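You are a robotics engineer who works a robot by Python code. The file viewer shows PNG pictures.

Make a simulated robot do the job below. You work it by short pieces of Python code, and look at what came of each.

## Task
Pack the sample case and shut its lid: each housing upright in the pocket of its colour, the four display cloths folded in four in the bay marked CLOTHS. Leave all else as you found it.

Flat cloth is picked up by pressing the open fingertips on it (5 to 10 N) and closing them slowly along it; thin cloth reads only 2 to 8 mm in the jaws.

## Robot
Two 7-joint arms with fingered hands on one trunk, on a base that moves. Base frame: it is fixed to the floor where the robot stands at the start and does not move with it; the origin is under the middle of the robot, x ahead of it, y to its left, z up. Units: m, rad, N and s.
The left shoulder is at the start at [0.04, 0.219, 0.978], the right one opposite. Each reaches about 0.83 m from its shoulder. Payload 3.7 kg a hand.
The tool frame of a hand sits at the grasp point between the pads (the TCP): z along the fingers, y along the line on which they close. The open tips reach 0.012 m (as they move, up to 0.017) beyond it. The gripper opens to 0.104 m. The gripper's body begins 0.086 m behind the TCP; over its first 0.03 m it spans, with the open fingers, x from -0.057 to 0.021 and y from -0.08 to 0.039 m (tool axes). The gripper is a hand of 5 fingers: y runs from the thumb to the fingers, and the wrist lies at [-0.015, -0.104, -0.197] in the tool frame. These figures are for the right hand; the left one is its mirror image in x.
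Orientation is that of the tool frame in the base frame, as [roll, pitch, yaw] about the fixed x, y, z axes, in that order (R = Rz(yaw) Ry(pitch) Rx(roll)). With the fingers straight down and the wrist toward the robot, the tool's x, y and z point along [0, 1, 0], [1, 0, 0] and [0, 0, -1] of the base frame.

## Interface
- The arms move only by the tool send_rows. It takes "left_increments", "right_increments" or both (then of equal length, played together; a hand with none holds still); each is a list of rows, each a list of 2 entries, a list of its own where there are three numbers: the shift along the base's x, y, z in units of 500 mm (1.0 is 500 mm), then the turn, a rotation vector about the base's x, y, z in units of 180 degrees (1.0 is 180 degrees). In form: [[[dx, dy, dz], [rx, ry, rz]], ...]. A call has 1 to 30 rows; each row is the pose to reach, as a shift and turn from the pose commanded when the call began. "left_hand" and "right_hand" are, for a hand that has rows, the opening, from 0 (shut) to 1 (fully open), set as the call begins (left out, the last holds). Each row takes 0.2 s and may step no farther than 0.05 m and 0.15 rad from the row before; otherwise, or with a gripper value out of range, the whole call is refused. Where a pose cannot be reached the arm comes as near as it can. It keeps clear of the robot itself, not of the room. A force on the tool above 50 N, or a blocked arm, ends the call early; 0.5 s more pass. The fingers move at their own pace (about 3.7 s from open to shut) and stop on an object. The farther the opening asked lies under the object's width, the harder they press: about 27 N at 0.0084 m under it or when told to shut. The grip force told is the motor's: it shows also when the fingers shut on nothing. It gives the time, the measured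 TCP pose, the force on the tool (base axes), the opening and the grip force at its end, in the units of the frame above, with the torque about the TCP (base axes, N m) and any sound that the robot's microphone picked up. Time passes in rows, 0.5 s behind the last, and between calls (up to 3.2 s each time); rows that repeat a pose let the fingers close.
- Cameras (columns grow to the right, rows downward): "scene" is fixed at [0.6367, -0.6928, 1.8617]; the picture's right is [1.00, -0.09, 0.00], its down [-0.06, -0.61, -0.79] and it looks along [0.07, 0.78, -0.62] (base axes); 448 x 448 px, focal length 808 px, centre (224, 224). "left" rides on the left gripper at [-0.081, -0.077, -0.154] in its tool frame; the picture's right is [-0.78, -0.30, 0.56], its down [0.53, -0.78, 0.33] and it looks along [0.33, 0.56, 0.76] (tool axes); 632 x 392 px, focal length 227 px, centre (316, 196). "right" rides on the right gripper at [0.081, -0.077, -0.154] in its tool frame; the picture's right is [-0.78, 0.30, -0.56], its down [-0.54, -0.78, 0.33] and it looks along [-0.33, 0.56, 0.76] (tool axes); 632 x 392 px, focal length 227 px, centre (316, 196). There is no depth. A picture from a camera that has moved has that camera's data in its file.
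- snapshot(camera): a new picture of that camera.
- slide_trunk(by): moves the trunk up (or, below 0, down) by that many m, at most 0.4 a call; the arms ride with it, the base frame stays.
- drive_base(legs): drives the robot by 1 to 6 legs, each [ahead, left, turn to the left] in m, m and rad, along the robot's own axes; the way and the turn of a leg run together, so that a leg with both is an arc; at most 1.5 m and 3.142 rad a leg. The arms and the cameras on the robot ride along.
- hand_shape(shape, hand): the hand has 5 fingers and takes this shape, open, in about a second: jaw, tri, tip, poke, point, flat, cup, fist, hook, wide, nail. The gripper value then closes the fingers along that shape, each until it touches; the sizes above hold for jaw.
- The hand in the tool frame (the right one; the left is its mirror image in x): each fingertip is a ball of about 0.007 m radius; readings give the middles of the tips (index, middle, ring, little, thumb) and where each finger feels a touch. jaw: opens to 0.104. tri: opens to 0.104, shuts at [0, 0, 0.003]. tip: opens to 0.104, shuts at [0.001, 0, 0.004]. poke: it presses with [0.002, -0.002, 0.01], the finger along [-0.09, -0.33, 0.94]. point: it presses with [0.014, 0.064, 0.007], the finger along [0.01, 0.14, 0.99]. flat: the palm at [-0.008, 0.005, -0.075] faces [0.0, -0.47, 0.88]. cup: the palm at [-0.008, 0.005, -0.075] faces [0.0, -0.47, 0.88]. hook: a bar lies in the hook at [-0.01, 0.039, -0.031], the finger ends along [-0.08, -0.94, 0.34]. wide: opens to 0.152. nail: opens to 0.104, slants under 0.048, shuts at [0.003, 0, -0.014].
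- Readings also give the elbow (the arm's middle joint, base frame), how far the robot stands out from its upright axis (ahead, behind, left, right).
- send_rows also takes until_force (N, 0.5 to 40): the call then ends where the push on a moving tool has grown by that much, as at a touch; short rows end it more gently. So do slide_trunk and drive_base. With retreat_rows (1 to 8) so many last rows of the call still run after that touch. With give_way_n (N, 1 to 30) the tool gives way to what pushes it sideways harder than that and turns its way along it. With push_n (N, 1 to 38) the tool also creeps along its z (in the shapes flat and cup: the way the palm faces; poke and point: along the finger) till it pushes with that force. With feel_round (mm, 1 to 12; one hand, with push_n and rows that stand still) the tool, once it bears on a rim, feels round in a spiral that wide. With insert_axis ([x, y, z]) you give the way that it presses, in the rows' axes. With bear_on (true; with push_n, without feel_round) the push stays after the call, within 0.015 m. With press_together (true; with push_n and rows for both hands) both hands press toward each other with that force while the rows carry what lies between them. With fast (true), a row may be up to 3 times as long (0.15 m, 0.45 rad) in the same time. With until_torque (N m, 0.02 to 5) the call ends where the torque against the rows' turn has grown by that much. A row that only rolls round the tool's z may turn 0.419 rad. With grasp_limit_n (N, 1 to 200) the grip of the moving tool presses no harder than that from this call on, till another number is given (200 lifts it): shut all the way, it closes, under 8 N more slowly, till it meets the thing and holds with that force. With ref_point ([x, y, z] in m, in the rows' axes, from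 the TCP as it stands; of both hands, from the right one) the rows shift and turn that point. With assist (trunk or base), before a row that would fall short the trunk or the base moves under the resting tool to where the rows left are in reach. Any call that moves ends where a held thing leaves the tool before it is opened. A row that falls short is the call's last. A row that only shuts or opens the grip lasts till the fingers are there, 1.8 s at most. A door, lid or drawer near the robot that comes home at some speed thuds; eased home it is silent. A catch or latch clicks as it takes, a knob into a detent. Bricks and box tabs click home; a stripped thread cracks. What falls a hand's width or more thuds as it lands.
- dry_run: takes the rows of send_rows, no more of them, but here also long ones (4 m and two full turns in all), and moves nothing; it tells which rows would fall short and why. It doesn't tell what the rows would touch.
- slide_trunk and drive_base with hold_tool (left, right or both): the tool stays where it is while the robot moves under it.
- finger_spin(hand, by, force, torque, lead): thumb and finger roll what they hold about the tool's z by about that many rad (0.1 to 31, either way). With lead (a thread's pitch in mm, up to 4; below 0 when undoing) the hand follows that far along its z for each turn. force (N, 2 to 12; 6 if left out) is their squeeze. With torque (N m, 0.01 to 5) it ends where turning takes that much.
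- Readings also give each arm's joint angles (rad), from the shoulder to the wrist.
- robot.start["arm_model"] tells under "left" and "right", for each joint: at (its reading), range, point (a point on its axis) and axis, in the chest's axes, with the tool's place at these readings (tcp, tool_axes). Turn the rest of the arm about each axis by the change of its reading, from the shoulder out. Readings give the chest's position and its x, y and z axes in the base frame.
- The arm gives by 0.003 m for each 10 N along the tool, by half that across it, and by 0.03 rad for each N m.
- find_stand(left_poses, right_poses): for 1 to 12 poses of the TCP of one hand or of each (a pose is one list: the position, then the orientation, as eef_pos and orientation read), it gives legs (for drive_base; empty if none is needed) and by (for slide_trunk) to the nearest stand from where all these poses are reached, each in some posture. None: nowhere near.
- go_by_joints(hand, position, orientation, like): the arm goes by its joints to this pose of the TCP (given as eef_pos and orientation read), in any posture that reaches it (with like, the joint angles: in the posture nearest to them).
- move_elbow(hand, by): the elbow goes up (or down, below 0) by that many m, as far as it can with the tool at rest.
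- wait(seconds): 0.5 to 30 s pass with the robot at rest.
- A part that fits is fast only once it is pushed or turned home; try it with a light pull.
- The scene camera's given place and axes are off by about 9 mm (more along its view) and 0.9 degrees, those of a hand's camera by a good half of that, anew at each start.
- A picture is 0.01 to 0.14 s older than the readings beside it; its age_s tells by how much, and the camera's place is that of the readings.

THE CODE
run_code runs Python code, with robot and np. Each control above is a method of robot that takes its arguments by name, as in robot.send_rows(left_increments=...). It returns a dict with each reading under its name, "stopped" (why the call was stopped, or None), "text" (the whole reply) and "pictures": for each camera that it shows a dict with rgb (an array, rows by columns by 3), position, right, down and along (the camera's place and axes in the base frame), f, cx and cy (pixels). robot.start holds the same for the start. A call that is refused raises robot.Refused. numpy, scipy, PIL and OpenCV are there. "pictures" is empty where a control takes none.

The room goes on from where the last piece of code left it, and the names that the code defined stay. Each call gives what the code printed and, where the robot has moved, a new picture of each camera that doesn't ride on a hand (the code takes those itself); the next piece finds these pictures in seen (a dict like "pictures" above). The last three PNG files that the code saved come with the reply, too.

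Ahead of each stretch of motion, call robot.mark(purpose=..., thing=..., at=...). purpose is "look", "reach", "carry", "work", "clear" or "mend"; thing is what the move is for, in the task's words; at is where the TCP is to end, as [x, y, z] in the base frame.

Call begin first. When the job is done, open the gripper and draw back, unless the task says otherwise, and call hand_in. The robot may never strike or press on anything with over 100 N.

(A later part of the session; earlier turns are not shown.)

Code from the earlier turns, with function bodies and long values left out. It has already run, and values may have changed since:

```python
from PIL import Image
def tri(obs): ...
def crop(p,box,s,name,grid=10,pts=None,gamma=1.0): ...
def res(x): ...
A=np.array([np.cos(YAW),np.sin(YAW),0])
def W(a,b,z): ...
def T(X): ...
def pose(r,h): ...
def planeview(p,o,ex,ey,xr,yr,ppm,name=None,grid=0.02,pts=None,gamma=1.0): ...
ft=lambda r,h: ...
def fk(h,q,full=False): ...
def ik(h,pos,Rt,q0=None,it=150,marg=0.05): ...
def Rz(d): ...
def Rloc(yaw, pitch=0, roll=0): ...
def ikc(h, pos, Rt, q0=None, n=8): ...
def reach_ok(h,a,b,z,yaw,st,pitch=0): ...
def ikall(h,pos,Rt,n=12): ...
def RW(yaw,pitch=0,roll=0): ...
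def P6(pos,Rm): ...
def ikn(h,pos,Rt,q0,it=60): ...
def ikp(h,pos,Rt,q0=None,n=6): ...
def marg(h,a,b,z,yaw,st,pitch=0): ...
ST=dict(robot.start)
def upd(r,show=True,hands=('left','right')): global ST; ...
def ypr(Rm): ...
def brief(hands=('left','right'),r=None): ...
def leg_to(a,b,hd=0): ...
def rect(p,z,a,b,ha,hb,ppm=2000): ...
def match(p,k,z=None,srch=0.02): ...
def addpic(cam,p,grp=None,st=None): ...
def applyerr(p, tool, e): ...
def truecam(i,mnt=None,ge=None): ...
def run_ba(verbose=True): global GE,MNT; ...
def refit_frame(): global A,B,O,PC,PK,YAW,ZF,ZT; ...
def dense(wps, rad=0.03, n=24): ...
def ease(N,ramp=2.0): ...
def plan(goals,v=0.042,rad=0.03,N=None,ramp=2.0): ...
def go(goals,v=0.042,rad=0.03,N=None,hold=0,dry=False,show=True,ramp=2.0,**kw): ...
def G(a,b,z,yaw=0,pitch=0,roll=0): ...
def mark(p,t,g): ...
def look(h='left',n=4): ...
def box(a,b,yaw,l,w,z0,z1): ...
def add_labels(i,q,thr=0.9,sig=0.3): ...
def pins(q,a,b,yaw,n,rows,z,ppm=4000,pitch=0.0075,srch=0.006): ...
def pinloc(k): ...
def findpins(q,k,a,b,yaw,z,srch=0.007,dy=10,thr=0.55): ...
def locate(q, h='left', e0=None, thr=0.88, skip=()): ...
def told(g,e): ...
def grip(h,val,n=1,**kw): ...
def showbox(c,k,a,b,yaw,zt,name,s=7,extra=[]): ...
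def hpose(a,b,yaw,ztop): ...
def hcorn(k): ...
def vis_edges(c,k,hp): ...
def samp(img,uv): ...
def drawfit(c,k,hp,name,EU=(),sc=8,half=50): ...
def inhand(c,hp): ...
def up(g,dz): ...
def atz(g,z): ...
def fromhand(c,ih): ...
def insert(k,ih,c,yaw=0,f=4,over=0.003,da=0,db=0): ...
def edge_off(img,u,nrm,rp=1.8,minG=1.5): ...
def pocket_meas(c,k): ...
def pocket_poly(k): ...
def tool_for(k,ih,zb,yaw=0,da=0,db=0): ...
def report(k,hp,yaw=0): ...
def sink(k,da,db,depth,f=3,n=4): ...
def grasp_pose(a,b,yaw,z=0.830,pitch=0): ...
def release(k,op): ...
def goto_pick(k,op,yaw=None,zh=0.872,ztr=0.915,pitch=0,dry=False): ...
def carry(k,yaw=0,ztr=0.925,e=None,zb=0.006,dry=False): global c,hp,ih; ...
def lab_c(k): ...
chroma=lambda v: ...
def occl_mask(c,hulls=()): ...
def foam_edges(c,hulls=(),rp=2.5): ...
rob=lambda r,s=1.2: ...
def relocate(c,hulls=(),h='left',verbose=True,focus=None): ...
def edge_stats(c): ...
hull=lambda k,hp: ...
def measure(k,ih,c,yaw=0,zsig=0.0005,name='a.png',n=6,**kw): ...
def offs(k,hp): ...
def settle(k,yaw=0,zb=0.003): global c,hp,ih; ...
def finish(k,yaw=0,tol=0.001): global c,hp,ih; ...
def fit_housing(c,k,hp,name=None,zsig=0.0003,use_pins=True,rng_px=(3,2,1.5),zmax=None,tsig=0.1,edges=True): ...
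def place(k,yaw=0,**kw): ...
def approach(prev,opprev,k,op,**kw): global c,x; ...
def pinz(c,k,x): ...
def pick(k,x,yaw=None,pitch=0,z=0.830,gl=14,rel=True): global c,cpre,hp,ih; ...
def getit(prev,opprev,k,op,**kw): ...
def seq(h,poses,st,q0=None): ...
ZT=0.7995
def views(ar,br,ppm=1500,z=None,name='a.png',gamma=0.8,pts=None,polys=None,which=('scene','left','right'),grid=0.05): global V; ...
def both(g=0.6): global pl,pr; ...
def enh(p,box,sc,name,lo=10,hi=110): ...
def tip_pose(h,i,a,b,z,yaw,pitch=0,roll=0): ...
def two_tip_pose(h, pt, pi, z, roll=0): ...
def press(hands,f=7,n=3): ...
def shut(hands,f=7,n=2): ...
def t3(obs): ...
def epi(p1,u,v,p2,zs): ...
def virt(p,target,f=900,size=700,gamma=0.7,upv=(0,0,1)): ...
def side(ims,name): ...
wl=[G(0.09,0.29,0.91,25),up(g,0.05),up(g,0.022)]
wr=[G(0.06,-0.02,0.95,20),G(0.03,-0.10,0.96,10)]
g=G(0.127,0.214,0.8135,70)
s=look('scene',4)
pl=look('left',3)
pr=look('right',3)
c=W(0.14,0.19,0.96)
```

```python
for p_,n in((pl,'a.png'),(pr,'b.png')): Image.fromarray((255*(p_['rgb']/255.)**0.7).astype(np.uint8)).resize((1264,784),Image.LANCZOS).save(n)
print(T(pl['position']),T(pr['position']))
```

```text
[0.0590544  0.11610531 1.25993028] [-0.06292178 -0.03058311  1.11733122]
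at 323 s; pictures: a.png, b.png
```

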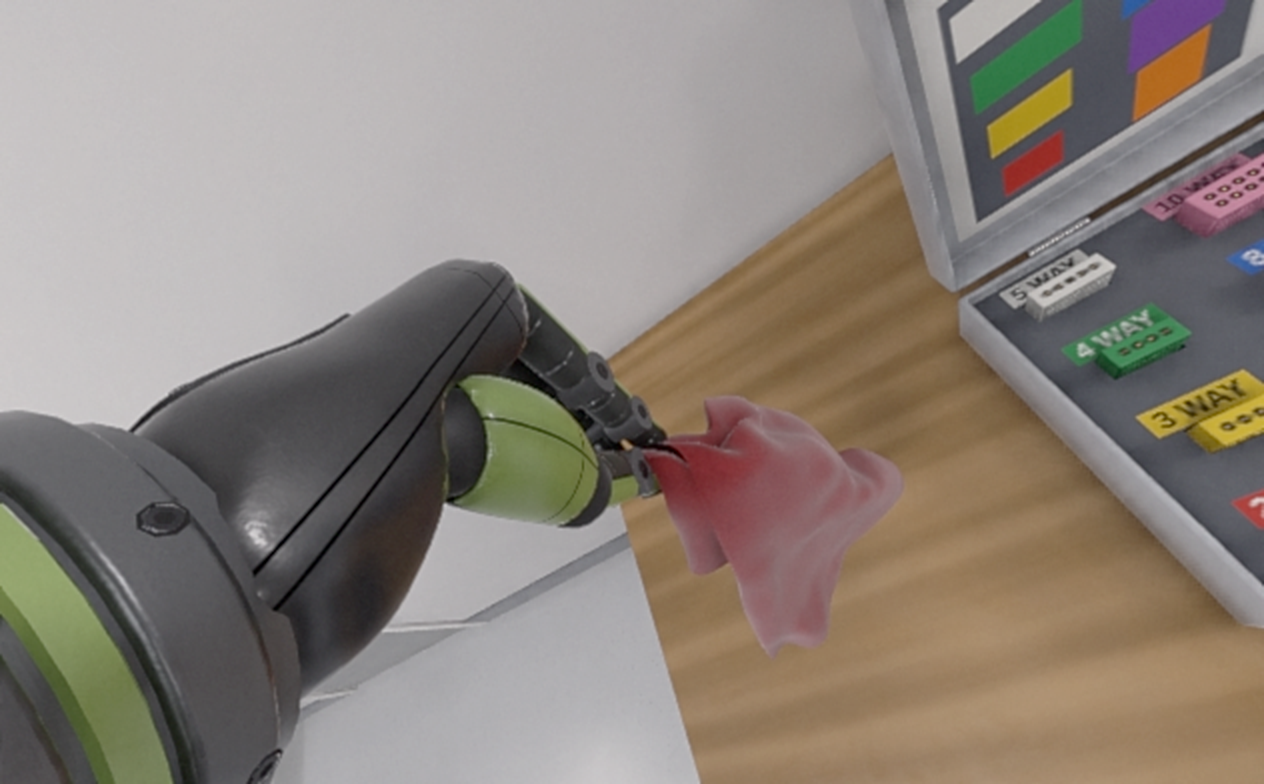

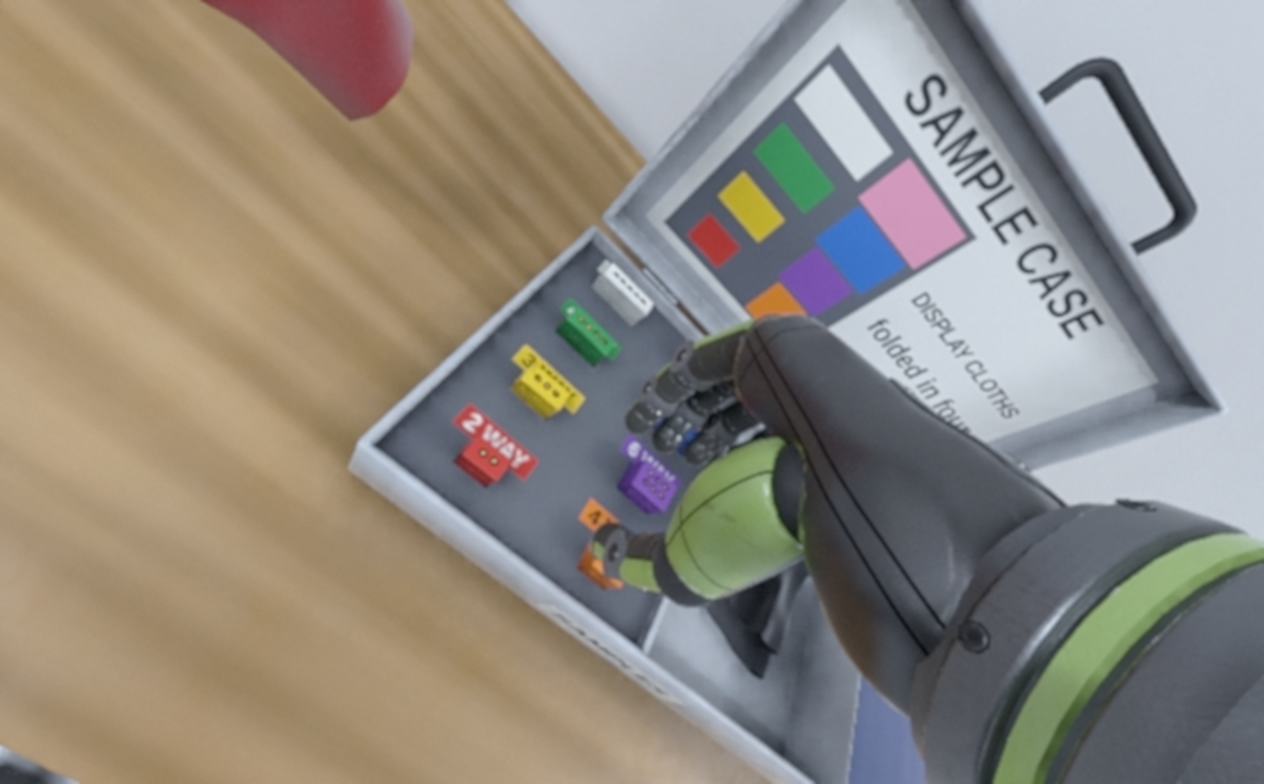

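```python
P=pose(ST,'left')[0]
for nm,obs in [('bottom',[(s,205,237),(pr,176,60)]),('near corner',[(s,153,189),(pl,386,327)]),('near corner2',[(s,158,201),(pl,410,322)]),('far bulge',[(s,229,188),(pl,418,222)]),('low bulge',[(s,218,212),(pl,450,240)]),('top far',[(s,213,136),(pl,356,199)]),('behind',[(s,173,144),(pl,349,287)])]:
    X,e=tri(obs);print(nm,np.round(T(X),3),np.round(e,1).tolist(),'dist',round(np.linalg.norm(X-P),3))
```

```text
bottom [0.123 0.123 0.892] [[-0.1, 0.4], [0.1, -0.8]] dist 0.232
near corner [0.061 0.229 0.952] [[0.5, 0.0], [0.1, 1.0]] dist 0.183
near corner2 [0.059 0.201 0.943] [[-0.4, -0.0], [-0.1, -0.7]] dist 0.188
far bulge [0.161 0.128 0.986] [[-7.3, 2.8], [-5.0, -11.5]] dist 0.143
low bulge [0.132 0.11  0.955] [[-6.6, 1.8], [-4.1, -10.4]] dist 0.178
top far [0.158 0.159 1.087] [[-0.1, 0.1], [-0.1, -0.2]] dist 0.045
behind [0.1   0.209 1.056] [[0.4, -0.1], [0.1, 0.8]] dist 0.072
at 323 s; pictures: none, as the robot has not moved
```

```python
gl=G(0.15,0.17,1.115,70);gr=G(0.02,0.0,0.97,22,28)
go({'left':[gl],'right':[gr]},dry=True)
mark('look','red cloth',gr)
go({'left':[gl],'right':[gr]},v=0.04)
s=look('scene',3);pl=look('left',2);pr=look('right',3)
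c=W(0.15,0.17,0.99)
side([virt(pr,c,600,800),virt(s,c,4000,800)],'v5.png')
crop(s,(130,90,260,250),6,'v4.png',grid=10,gamma=0.6)
print(T(pr['position']))
```

```text
12 rows: right hand would fall short: row 11, 12 (row 11: joint 4 at its end (1 is at the shoulder); short by 0.007 m and 0.035 rad; the last pose is in reach with the trunk moved by -0.05 m; with assist the robot looks for a place from which the rows are in reach)
left fingertips at the last pose, as now bent (base frame): [[0.73, 0.545, 1.111], [0.711, 0.545, 1.11], [0.694, 0.544, 1.114], [0.68, 0.546, 1.128], [0.721, 0.533, 1.111]]
right fingertips at the last pose, as now bent (base frame): [[0.665, 0.362, 0.98], [0.676, 0.349, 0.98], [0.685, 0.334, 0.983], [0.691, 0.321, 0.995], [0.63, 0.325, 0.954]]
t=325.4 stopped=None base [-0.4098  0.1291] 0.18 chest z 1.0914
  left [0.1499 0.1706 1.1155] [68.3  0.1  0. ] F [-0.5, 0.1, -0.5] gap 0.0 grip 26.6 jaw q [ 2.11 -0.13 -1.79  0.76  1.52 -2.02  1.87] elb [-0.1   0.29  1.25]
  right [ 0.0215 -0.0089  0.9696] [20.3 25.4  0.8] F [0.2, 0.1, -0.1] gap 0.0414 grip 0.1 jaw q [ 1.91  1.12 -1.88  2.51  0.57 -1.01  1.42] elb [-0.22 -0.37  1.14]
    right hand out of reach, approached as far as the arm can : row 12 (row 12: joint 4 at its end (1 is at the shoulder); short by 0.007 m and 0.035 rad)
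    left joints allow a turn about the tool's z of : [2.967, -0.175]
    right joints allow a turn about the tool's z of : [0.0, -0.524]
[-0.13854008  0.01917719  1.0789006 ]
at 326 s; pictures: scene, v5.png, v4.png
```

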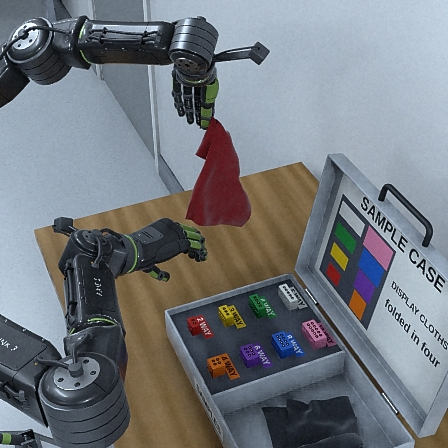

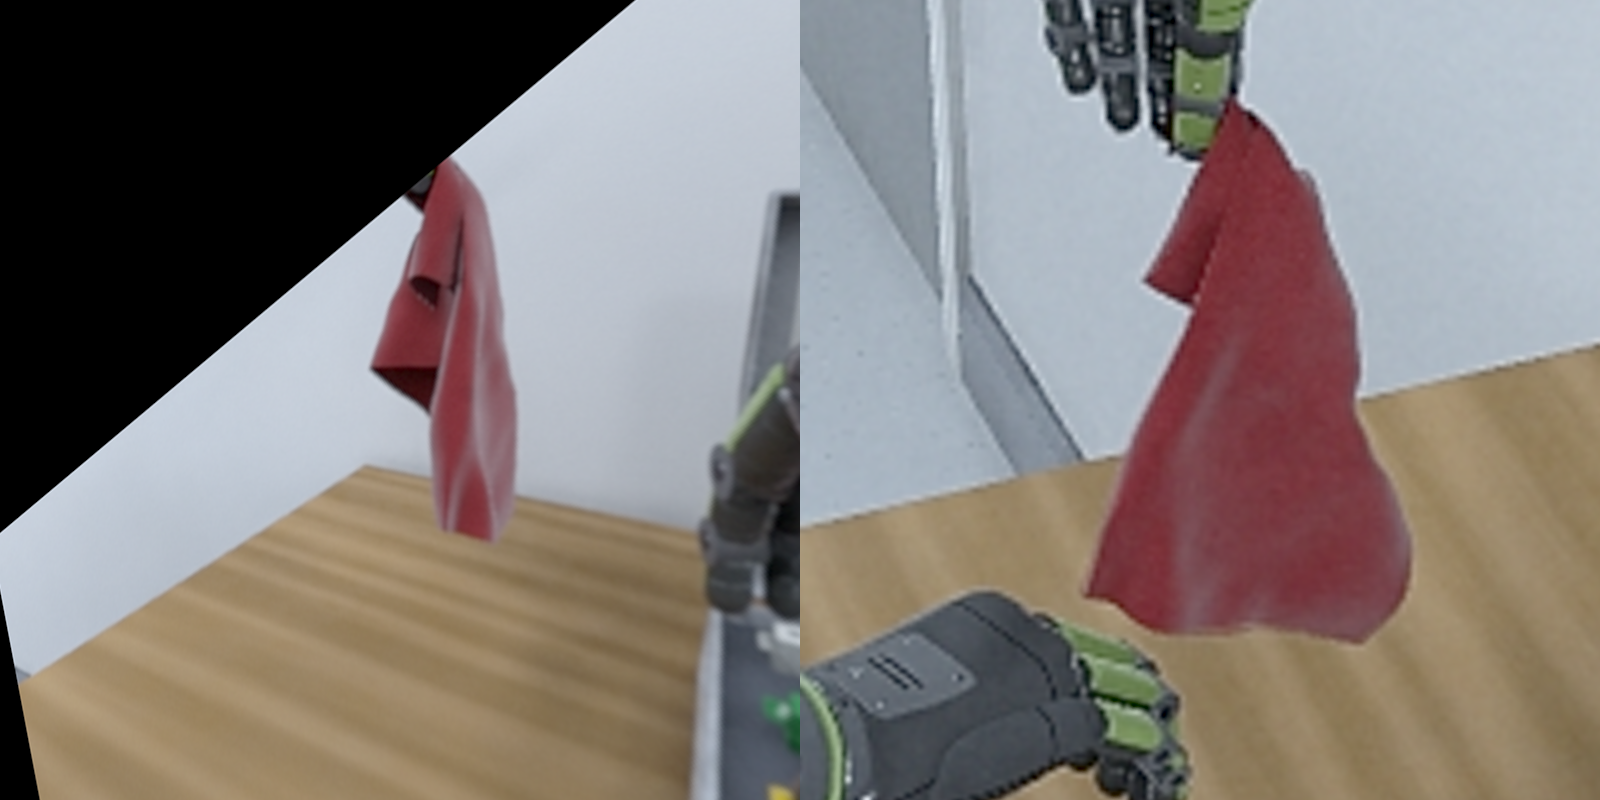

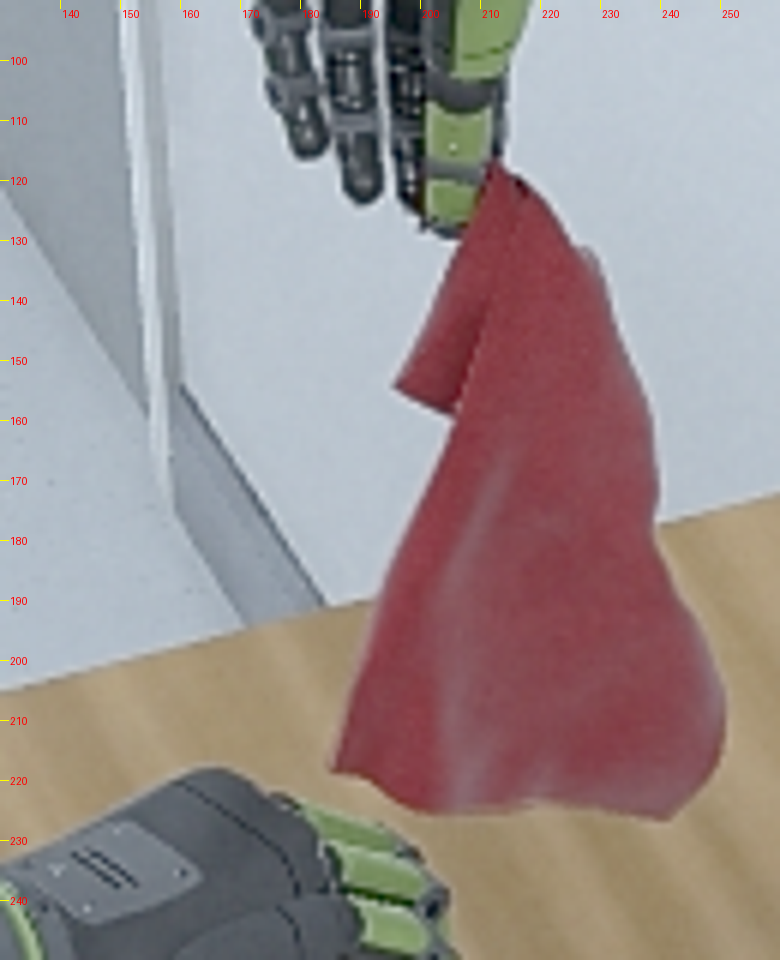

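```python
wl=[G(0.13,0.14,1.10,-20),G(0.12,0.11,1.06,-95),G(0.12,0.14,1.01,-100,8),G(0.14,0.21,0.945,-100,15),G(0.16,0.28,0.875,-100,15),G(0.17,0.315,0.845,-100,15)]
gr=G(0.02,-0.09,0.955,12)
go({'left':wl,'right':[gr]},dry=True)
mark('mend','red cloth',wl[-1])
go({'left':wl[:2],'right':[gr]},v=0.043)
go({'left':wl[2:]},v=0.03)
both(0.8)
views((0.0,0.32),(0.04,0.38),ppm=1750,name='c.png',gamma=0.8,z=0.805)
print('ok')
```

```text
Traceback (most recent call last):
  File "code121", line 3, in <module>
    go({'left':wl,'right':[gr]},dry=True)
    ~~^^^^^^^^^^^^^^^^^^^^^^^^^^^^^^^^^^^
  File "code19", line 37, in go
    r=robot.dry_run(**rows);print(len(next(iter(rows.values()))),'rows:',r['text']);return r
Refused: the rows must be a list of 1 to 30 entries
at 326 s; pictures: none, as the robot has not moved
```

```python
go({'left':wl,'right':[gr]},dry=True,N=24)
print(seq('left',[(0.13,0.14,1.10,20),(0.13,0.14,1.10,-20),(0.12,0.12,1.08,-60),(0.12,0.11,1.06,-95),(0.12,0.14,1.01,-100,8),(0.14,0.21,0.945,-100,15),(0.17,0.315,0.845,-100,15)],(-0.41,0.129,1.091)))
print(seq('left',[(0.13,0.14,1.10,20),(0.13,0.14,1.10,-20),(0.12,0.12,1.08,-60),(0.10,0.12,1.06,-85),(0.10,0.14,1.01,-85,8),(0.12,0.21,0.945,-85,15),(0.15,0.315,0.845,-85,15)],(-0.41,0.129,1.091)))
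```

```text
24 rows: every row is in reach
left fingertips at the last pose, as now bent (base frame): [[0.692, 0.682, 0.842], [0.711, 0.685, 0.84], [0.726, 0.69, 0.844], [0.741, 0.694, 0.858], [0.698, 0.694, 0.839]]
right fingertips at the last pose, as now bent (base frame): [[0.697, 0.274, 0.951], [0.706, 0.259, 0.951], [0.714, 0.244, 0.955], [0.723, 0.233, 0.967], [0.651, 0.24, 0.952]]
 0.51(6) 0.74(6) 0.77(2) 0.56(6) 0.60(6) 0.57(6) 0.39(6)
 0.51(6) 0.74(6) 0.77(2) 0.68(6) 0.83(6) 0.83(5) 0.71(6)
at 326 s; pictures: scene
```

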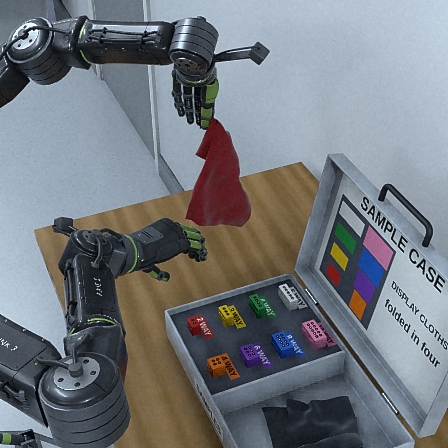

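```python
mark('mend','red cloth',wl[-1])
go({'left':wl[:2],'right':[gr]},v=0.043)
go({'left':wl[2:]},v=0.03)
both(0.8)
views((0.0,0.32),(0.04,0.38),ppm=1750,name='c.png',gamma=0.8,z=0.805)
print('ok')
```

```text
t=331.4 stopped=None base [-0.4098  0.1292] 0.18 chest z 1.0912
  left [0.1203 0.1095 1.0595] [-94.9  -0.    0. ] F [-0.6, -0.1, -0.9] gap 0.0 grip 26.6 jaw q [ 1.75  0.21 -1.28  0.99  2.01 -1.49 -0.78] elb [-0.06  0.4   1.15]
  right [ 0.0206 -0.0896  0.9551] [12.3  0.3 -0.1] F [-0.2, -0.1, 0.1] gap 0.0414 grip 0.0 jaw q [ 2.12  1.15 -1.96  2.26  1.28 -1.12  0.99] elb [-0.24 -0.37  1.16]
    left joints allow a turn about the tool's z of : [0.524, -2.967]
    right joints allow a turn about the tool's z of : [2.443, -3.665]
t=335.3 stopped=None base [-0.4098  0.1291] 0.18 chest z 1.0907
  left [0.1699 0.3161 0.8456] [-99.7  14.8  -0.3] F [-0.7, -0.1, -0.3] gap 0.0 grip 26.9 jaw q [ 1.32  0.44 -1.14  0.57  2.08 -1.63 -1.64] elb [-0.08  0.47  1.03]
    left joints allow a turn about the tool's z of : [0.0, -4.014]
ok
at 335 s; pictures: scene, a.png, b.png, c.png
```

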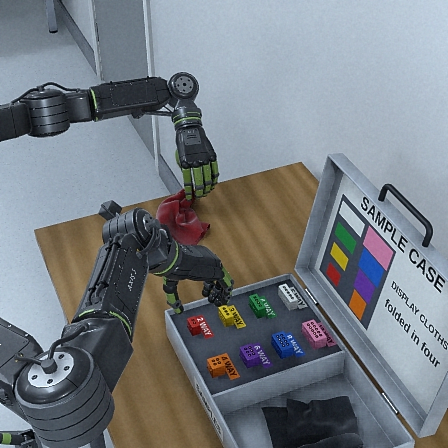

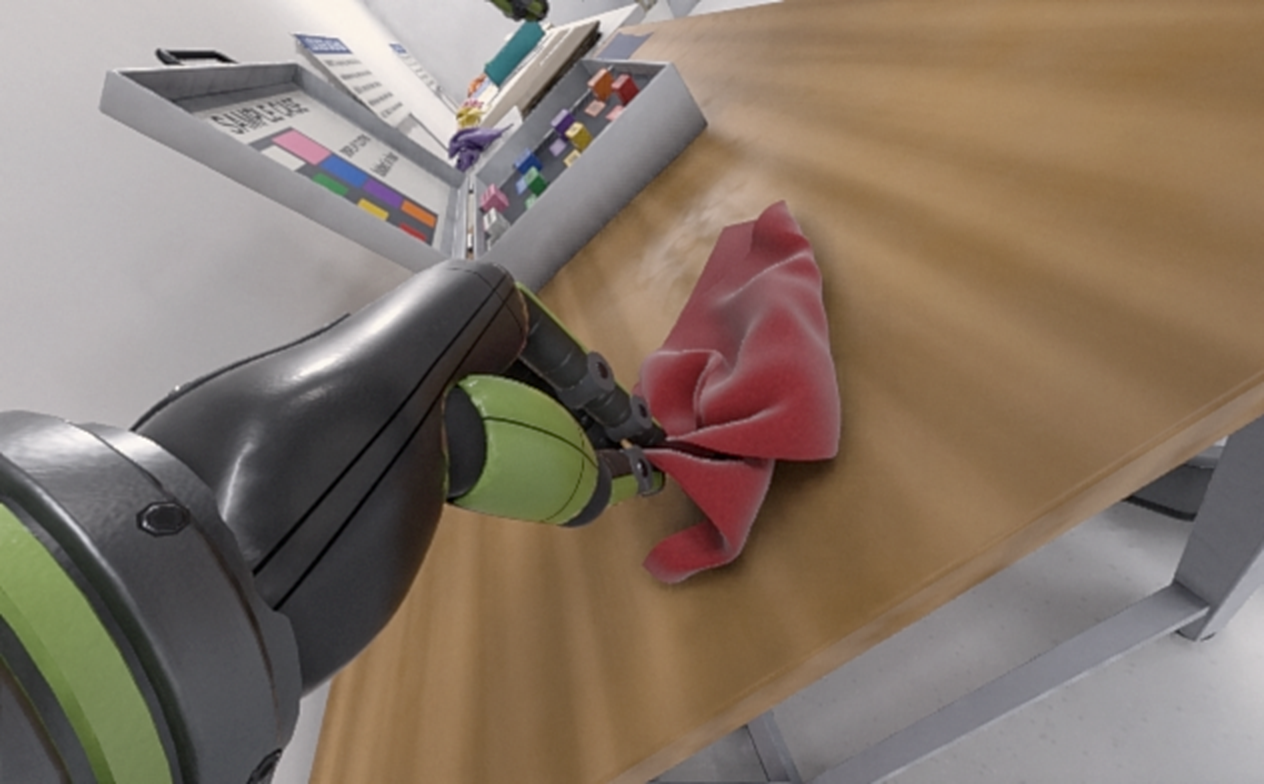

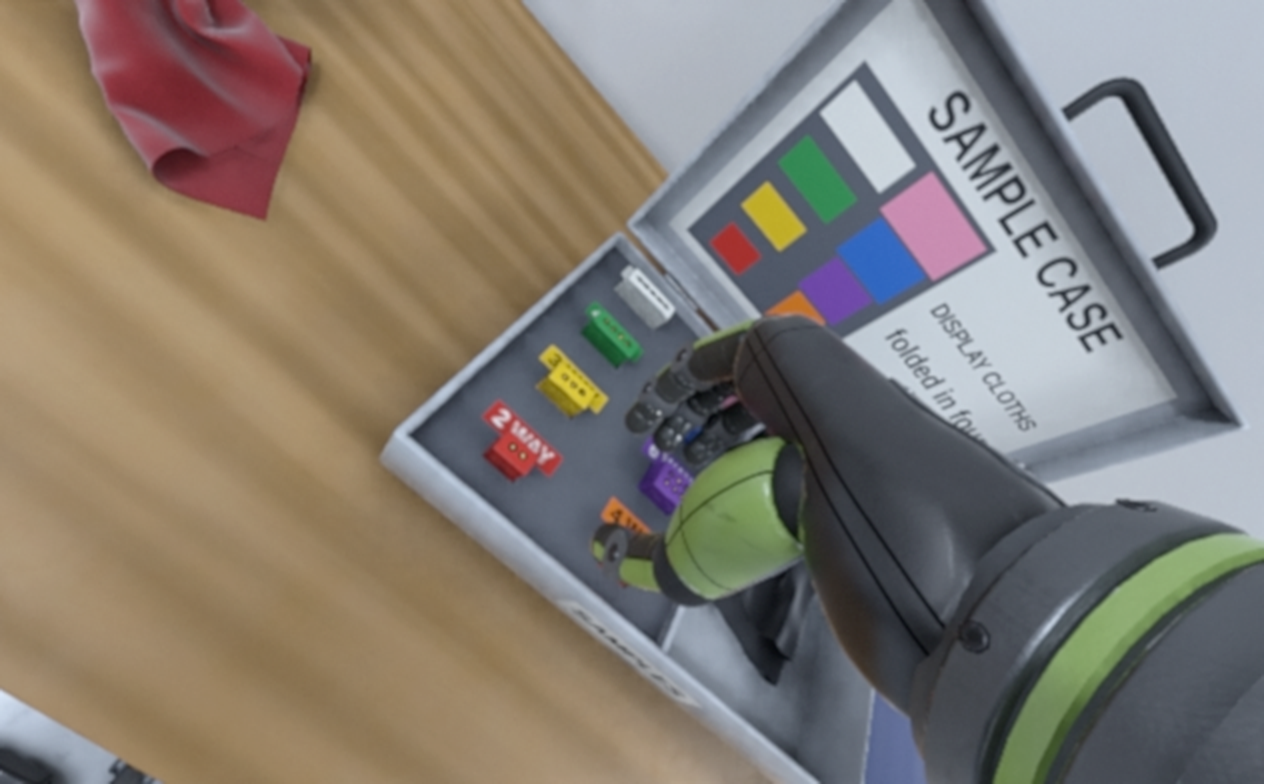

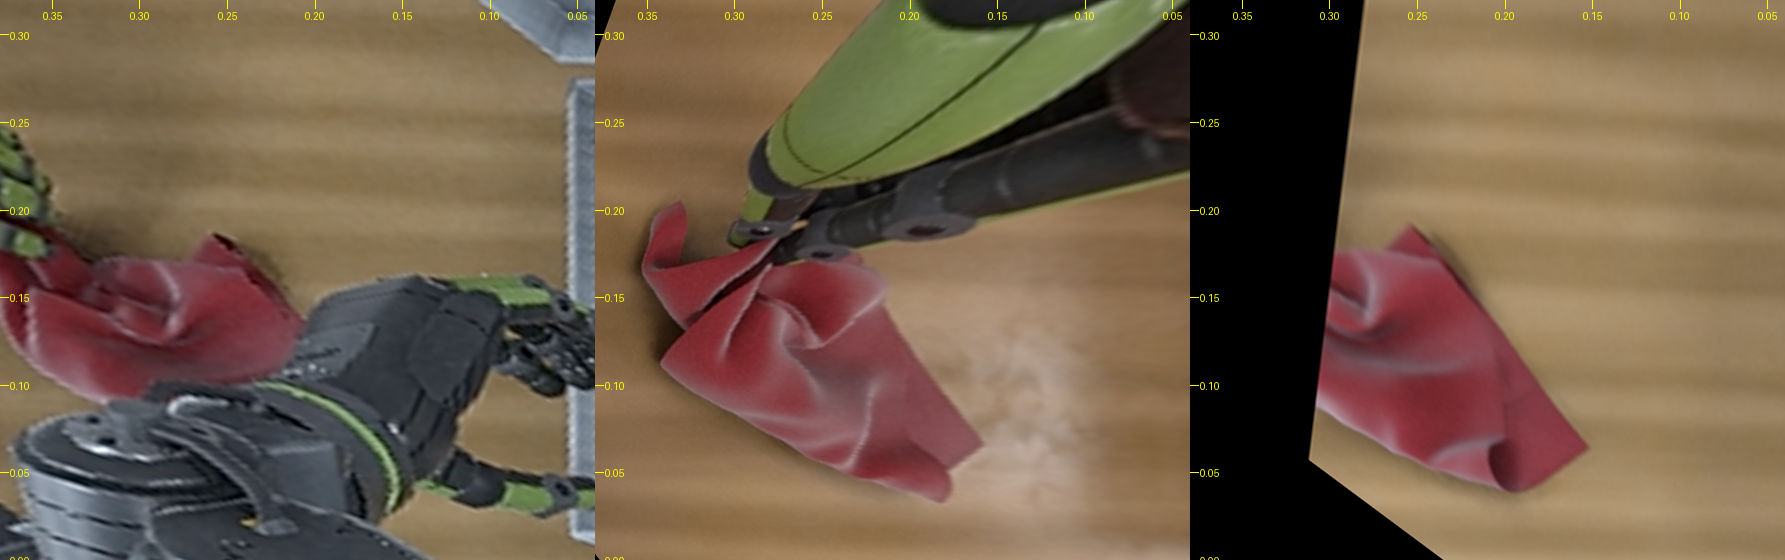

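```python
pl=look('left',6);pr=look('right',6);s=look('scene',6)
crop(pl,(300,90,440,300),5,'a.png',grid=20,gamma=0.7)
crop(pr,(20,0,180,125),8,'b.png',grid=20,gamma=0.8)
crop(s,(145,175,225,255),12,'c.png',grid=10,gamma=0.6)
print('ok')
```

```text
ok
at 335 s; pictures: a.png, b.png, c.png
```

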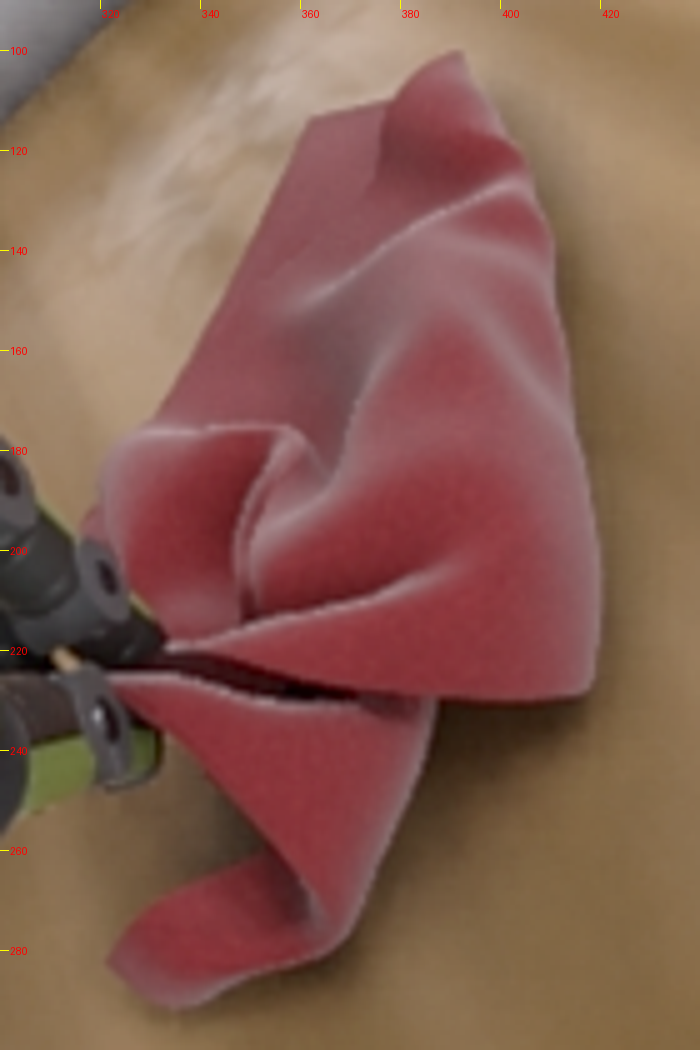

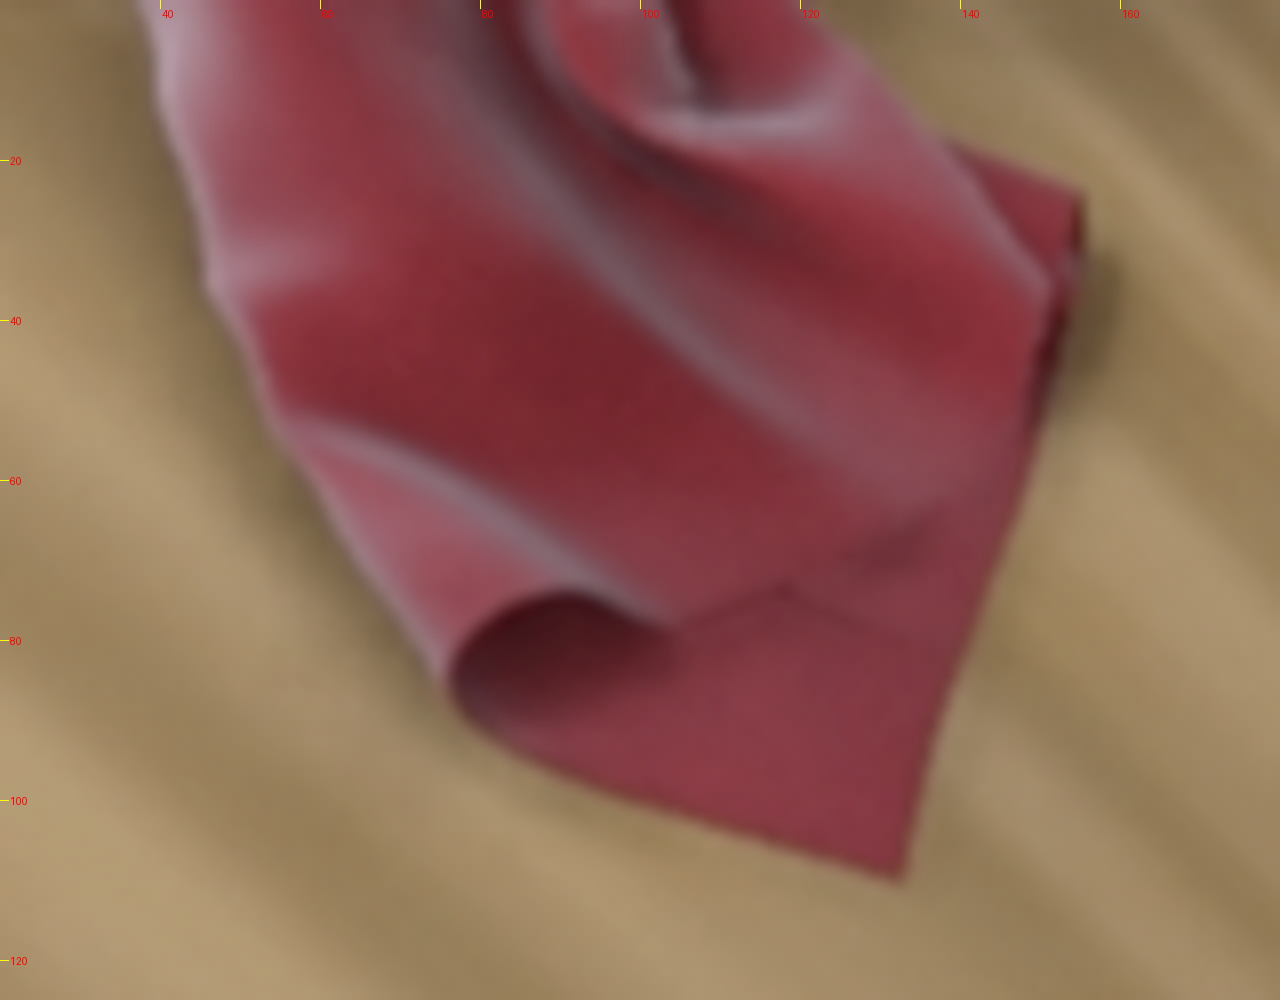

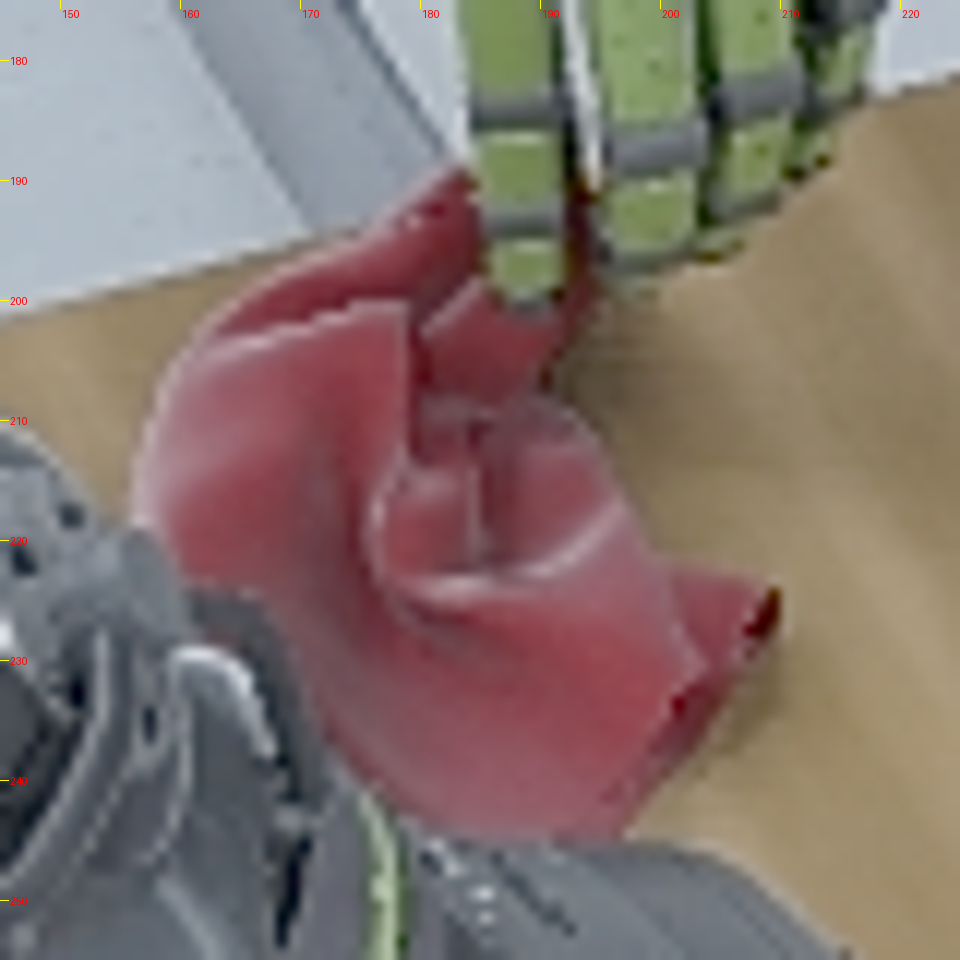

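```python
wl=[G(0.12,0.32,0.90,-85,10),G(0.04,0.30,0.885,-60,5),G(0.005,0.285,0.85,-45,0)]
gr=G(0.08,0.03,0.94,25)
go({'left':wl,'right':[gr]},dry=True)
go({'left':wl,'right':[gr]},v=0.035)
both(0.8)
views((-0.08,0.26),(0.04,0.38),ppm=1750,name='c.png',gamma=0.8,z=0.805)
print('ok')
```

```text
10 rows: every row is in reach
left fingertips at the last pose, as now bent (base frame): [[0.549, 0.6, 0.846], [0.557, 0.618, 0.846], [0.563, 0.633, 0.849], [0.571, 0.645, 0.863], [0.542, 0.613, 0.846]]
right fingertips at the last pose, as now bent (base frame): [[0.714, 0.41, 0.936], [0.725, 0.397, 0.936], [0.736, 0.385, 0.94], [0.747, 0.376, 0.952], [0.675, 0.367, 0.937]]
t=338.8 stopped=None base [-0.4098  0.1291] 0.18 chest z 1.0901
  left [0.0047 0.2848 0.8501] [-45.4   0.3   0.1] F [-0.5, 0.0, -0.4] gap 0.0 grip 27.1 jaw q [ 1.26  1.09 -1.38  2.2   1.19 -0.97  0.36] elb [-0.21  0.62  1.05]
  right [0.0795 0.0289 0.9406] [24.8 -0.2  0.1] F [0.1, -0.1, 0.1] gap 0.0414 grip 0.1 jaw q [ 1.98  0.74 -1.91  1.98  1.31 -0.97  0.95] elb [-0.14 -0.29  1.18]
    left joints allow a turn about the tool's z of : [3.491, -2.269]
    right joints allow a turn about the tool's z of : [2.793, -3.316]
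ok
at 339 s; pictures: scene, a.png, b.png, c.png
```

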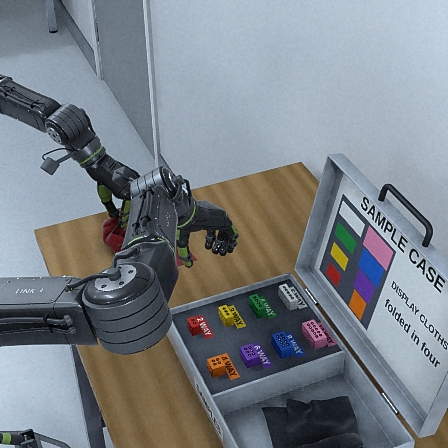

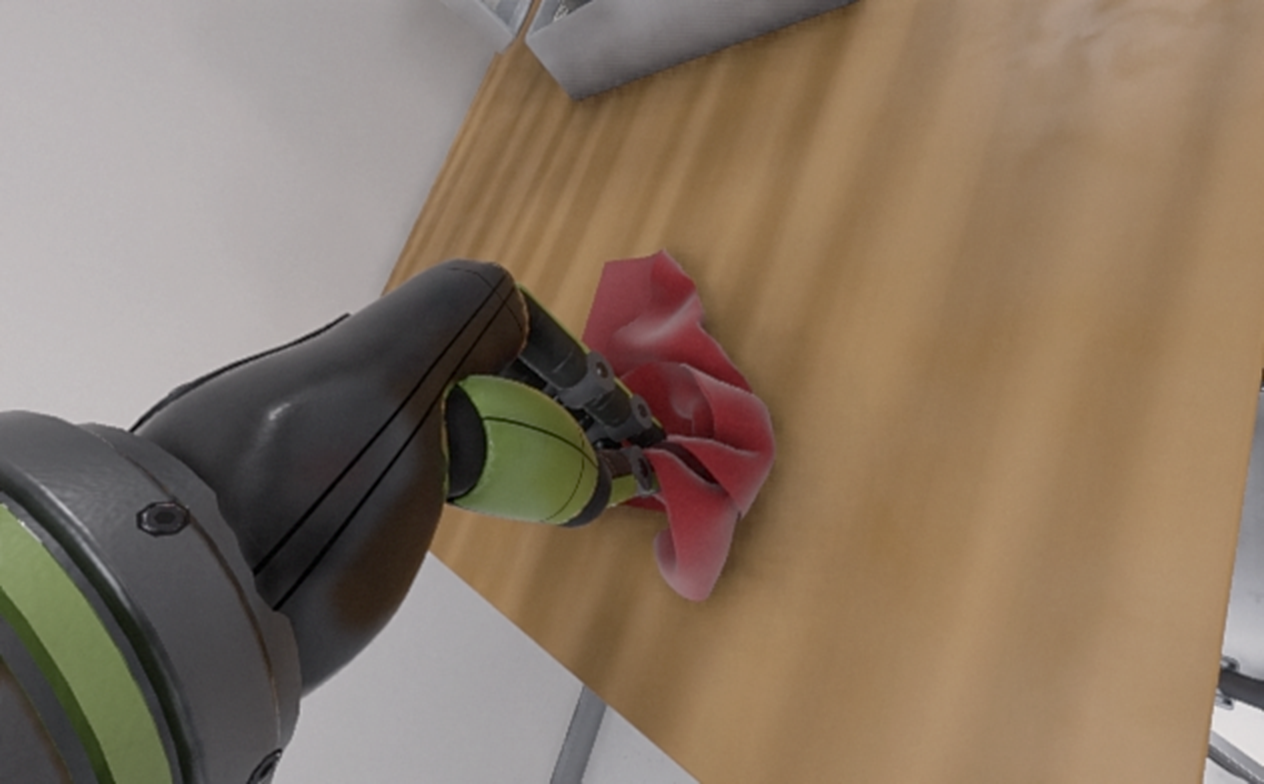

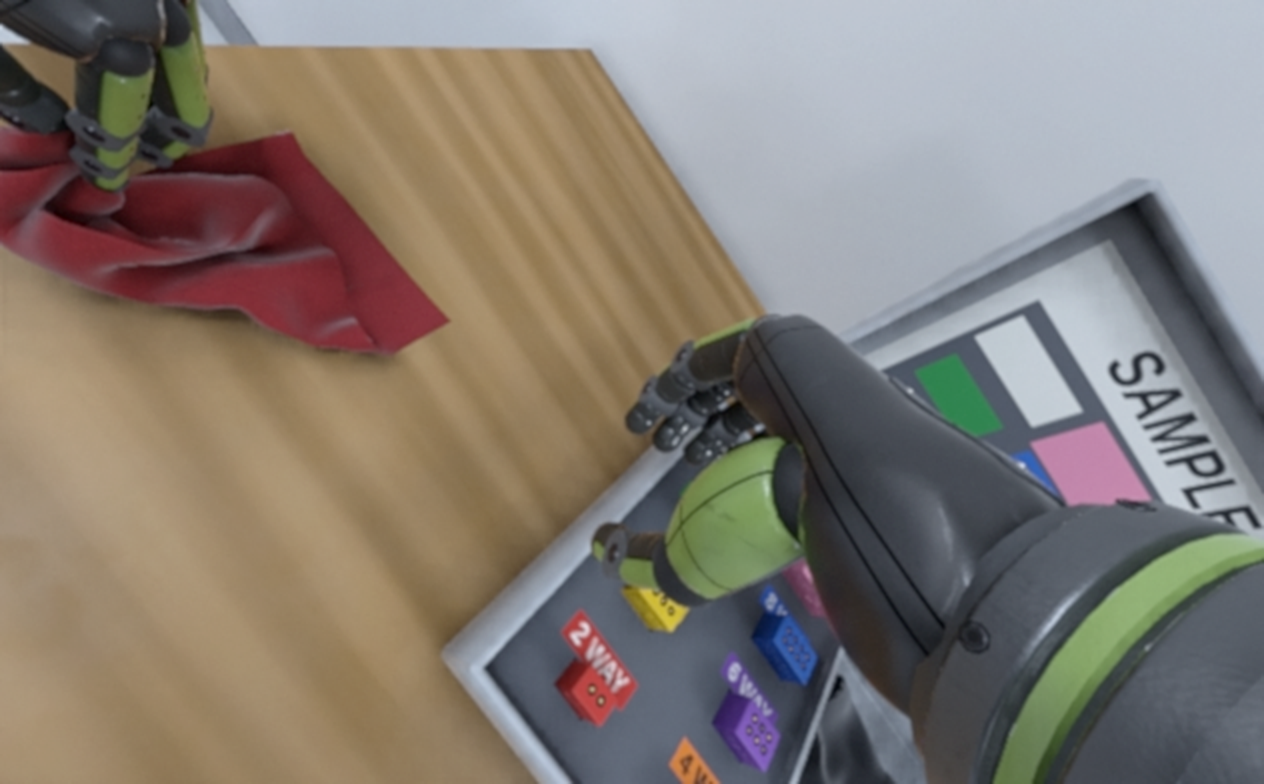

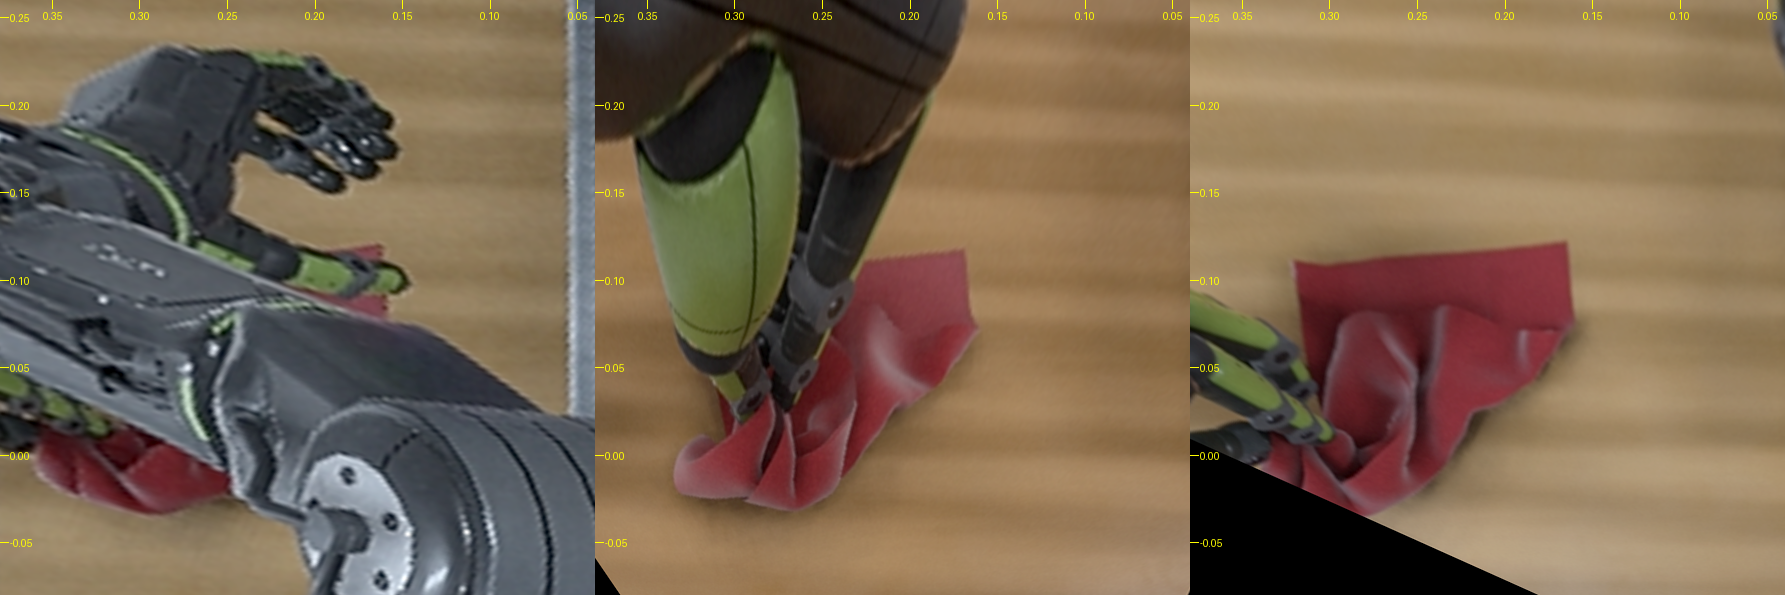

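```python
go({'left':[G(0.005,0.285,0.845,-45)]},N=3,left_hand=0.32)
g=G(0.097,0.311,0.8135,-90)
go({'left':[G(0.005,0.285,0.885,-50),G(0.08,0.308,0.88,-85),up(g,0.022)]},v=0.035)
print(np.round([T(x) for x in ft(ST,'left')],4))
both(0.8)
views((-0.08,0.20),(0.10,0.38),ppm=2100,name='c.png',gamma=0.8,z=0.805)
print('ok')
```

```text
t=339.8 stopped=None base [-0.4098  0.1291] 0.18 chest z 1.0901
  left [0.0048 0.2857 0.8449] [-44.8  -0.1  -0.2] F [-0.6, -0.2, -0.5] gap 0.0348 grip 0.1 jaw q [ 1.26  1.08 -1.38  2.19  1.18 -0.97  0.37] elb [-0.21  0.62  1.04]
    left joints allow a turn about the tool's z of : [3.491, -2.269]
t=342.2 stopped=None base [-0.4098  0.1291] 0.18 chest z 1.0912
  left [0.0973 0.3102 0.8352] [-90.2   0.4   0.1] F [-0.3, 0.0, -0.7] gap 0.0352 grip 0.1 jaw q [ 1.27  0.79 -1.28  1.42  1.91 -1.26 -1.07] elb [-0.14  0.56  1.03]
    left joints allow a turn about the tool's z of : [2.094, -3.665]
[[0.0911 0.2852 0.8313]
 [0.1084 0.2856 0.8318]
 [0.1239 0.2858 0.8358]
 [0.141  0.2846 0.8475]
 [0.0976 0.3356 0.8317]]
ok
at 342 s; pictures: scene, a.png, b.png, c.png
```

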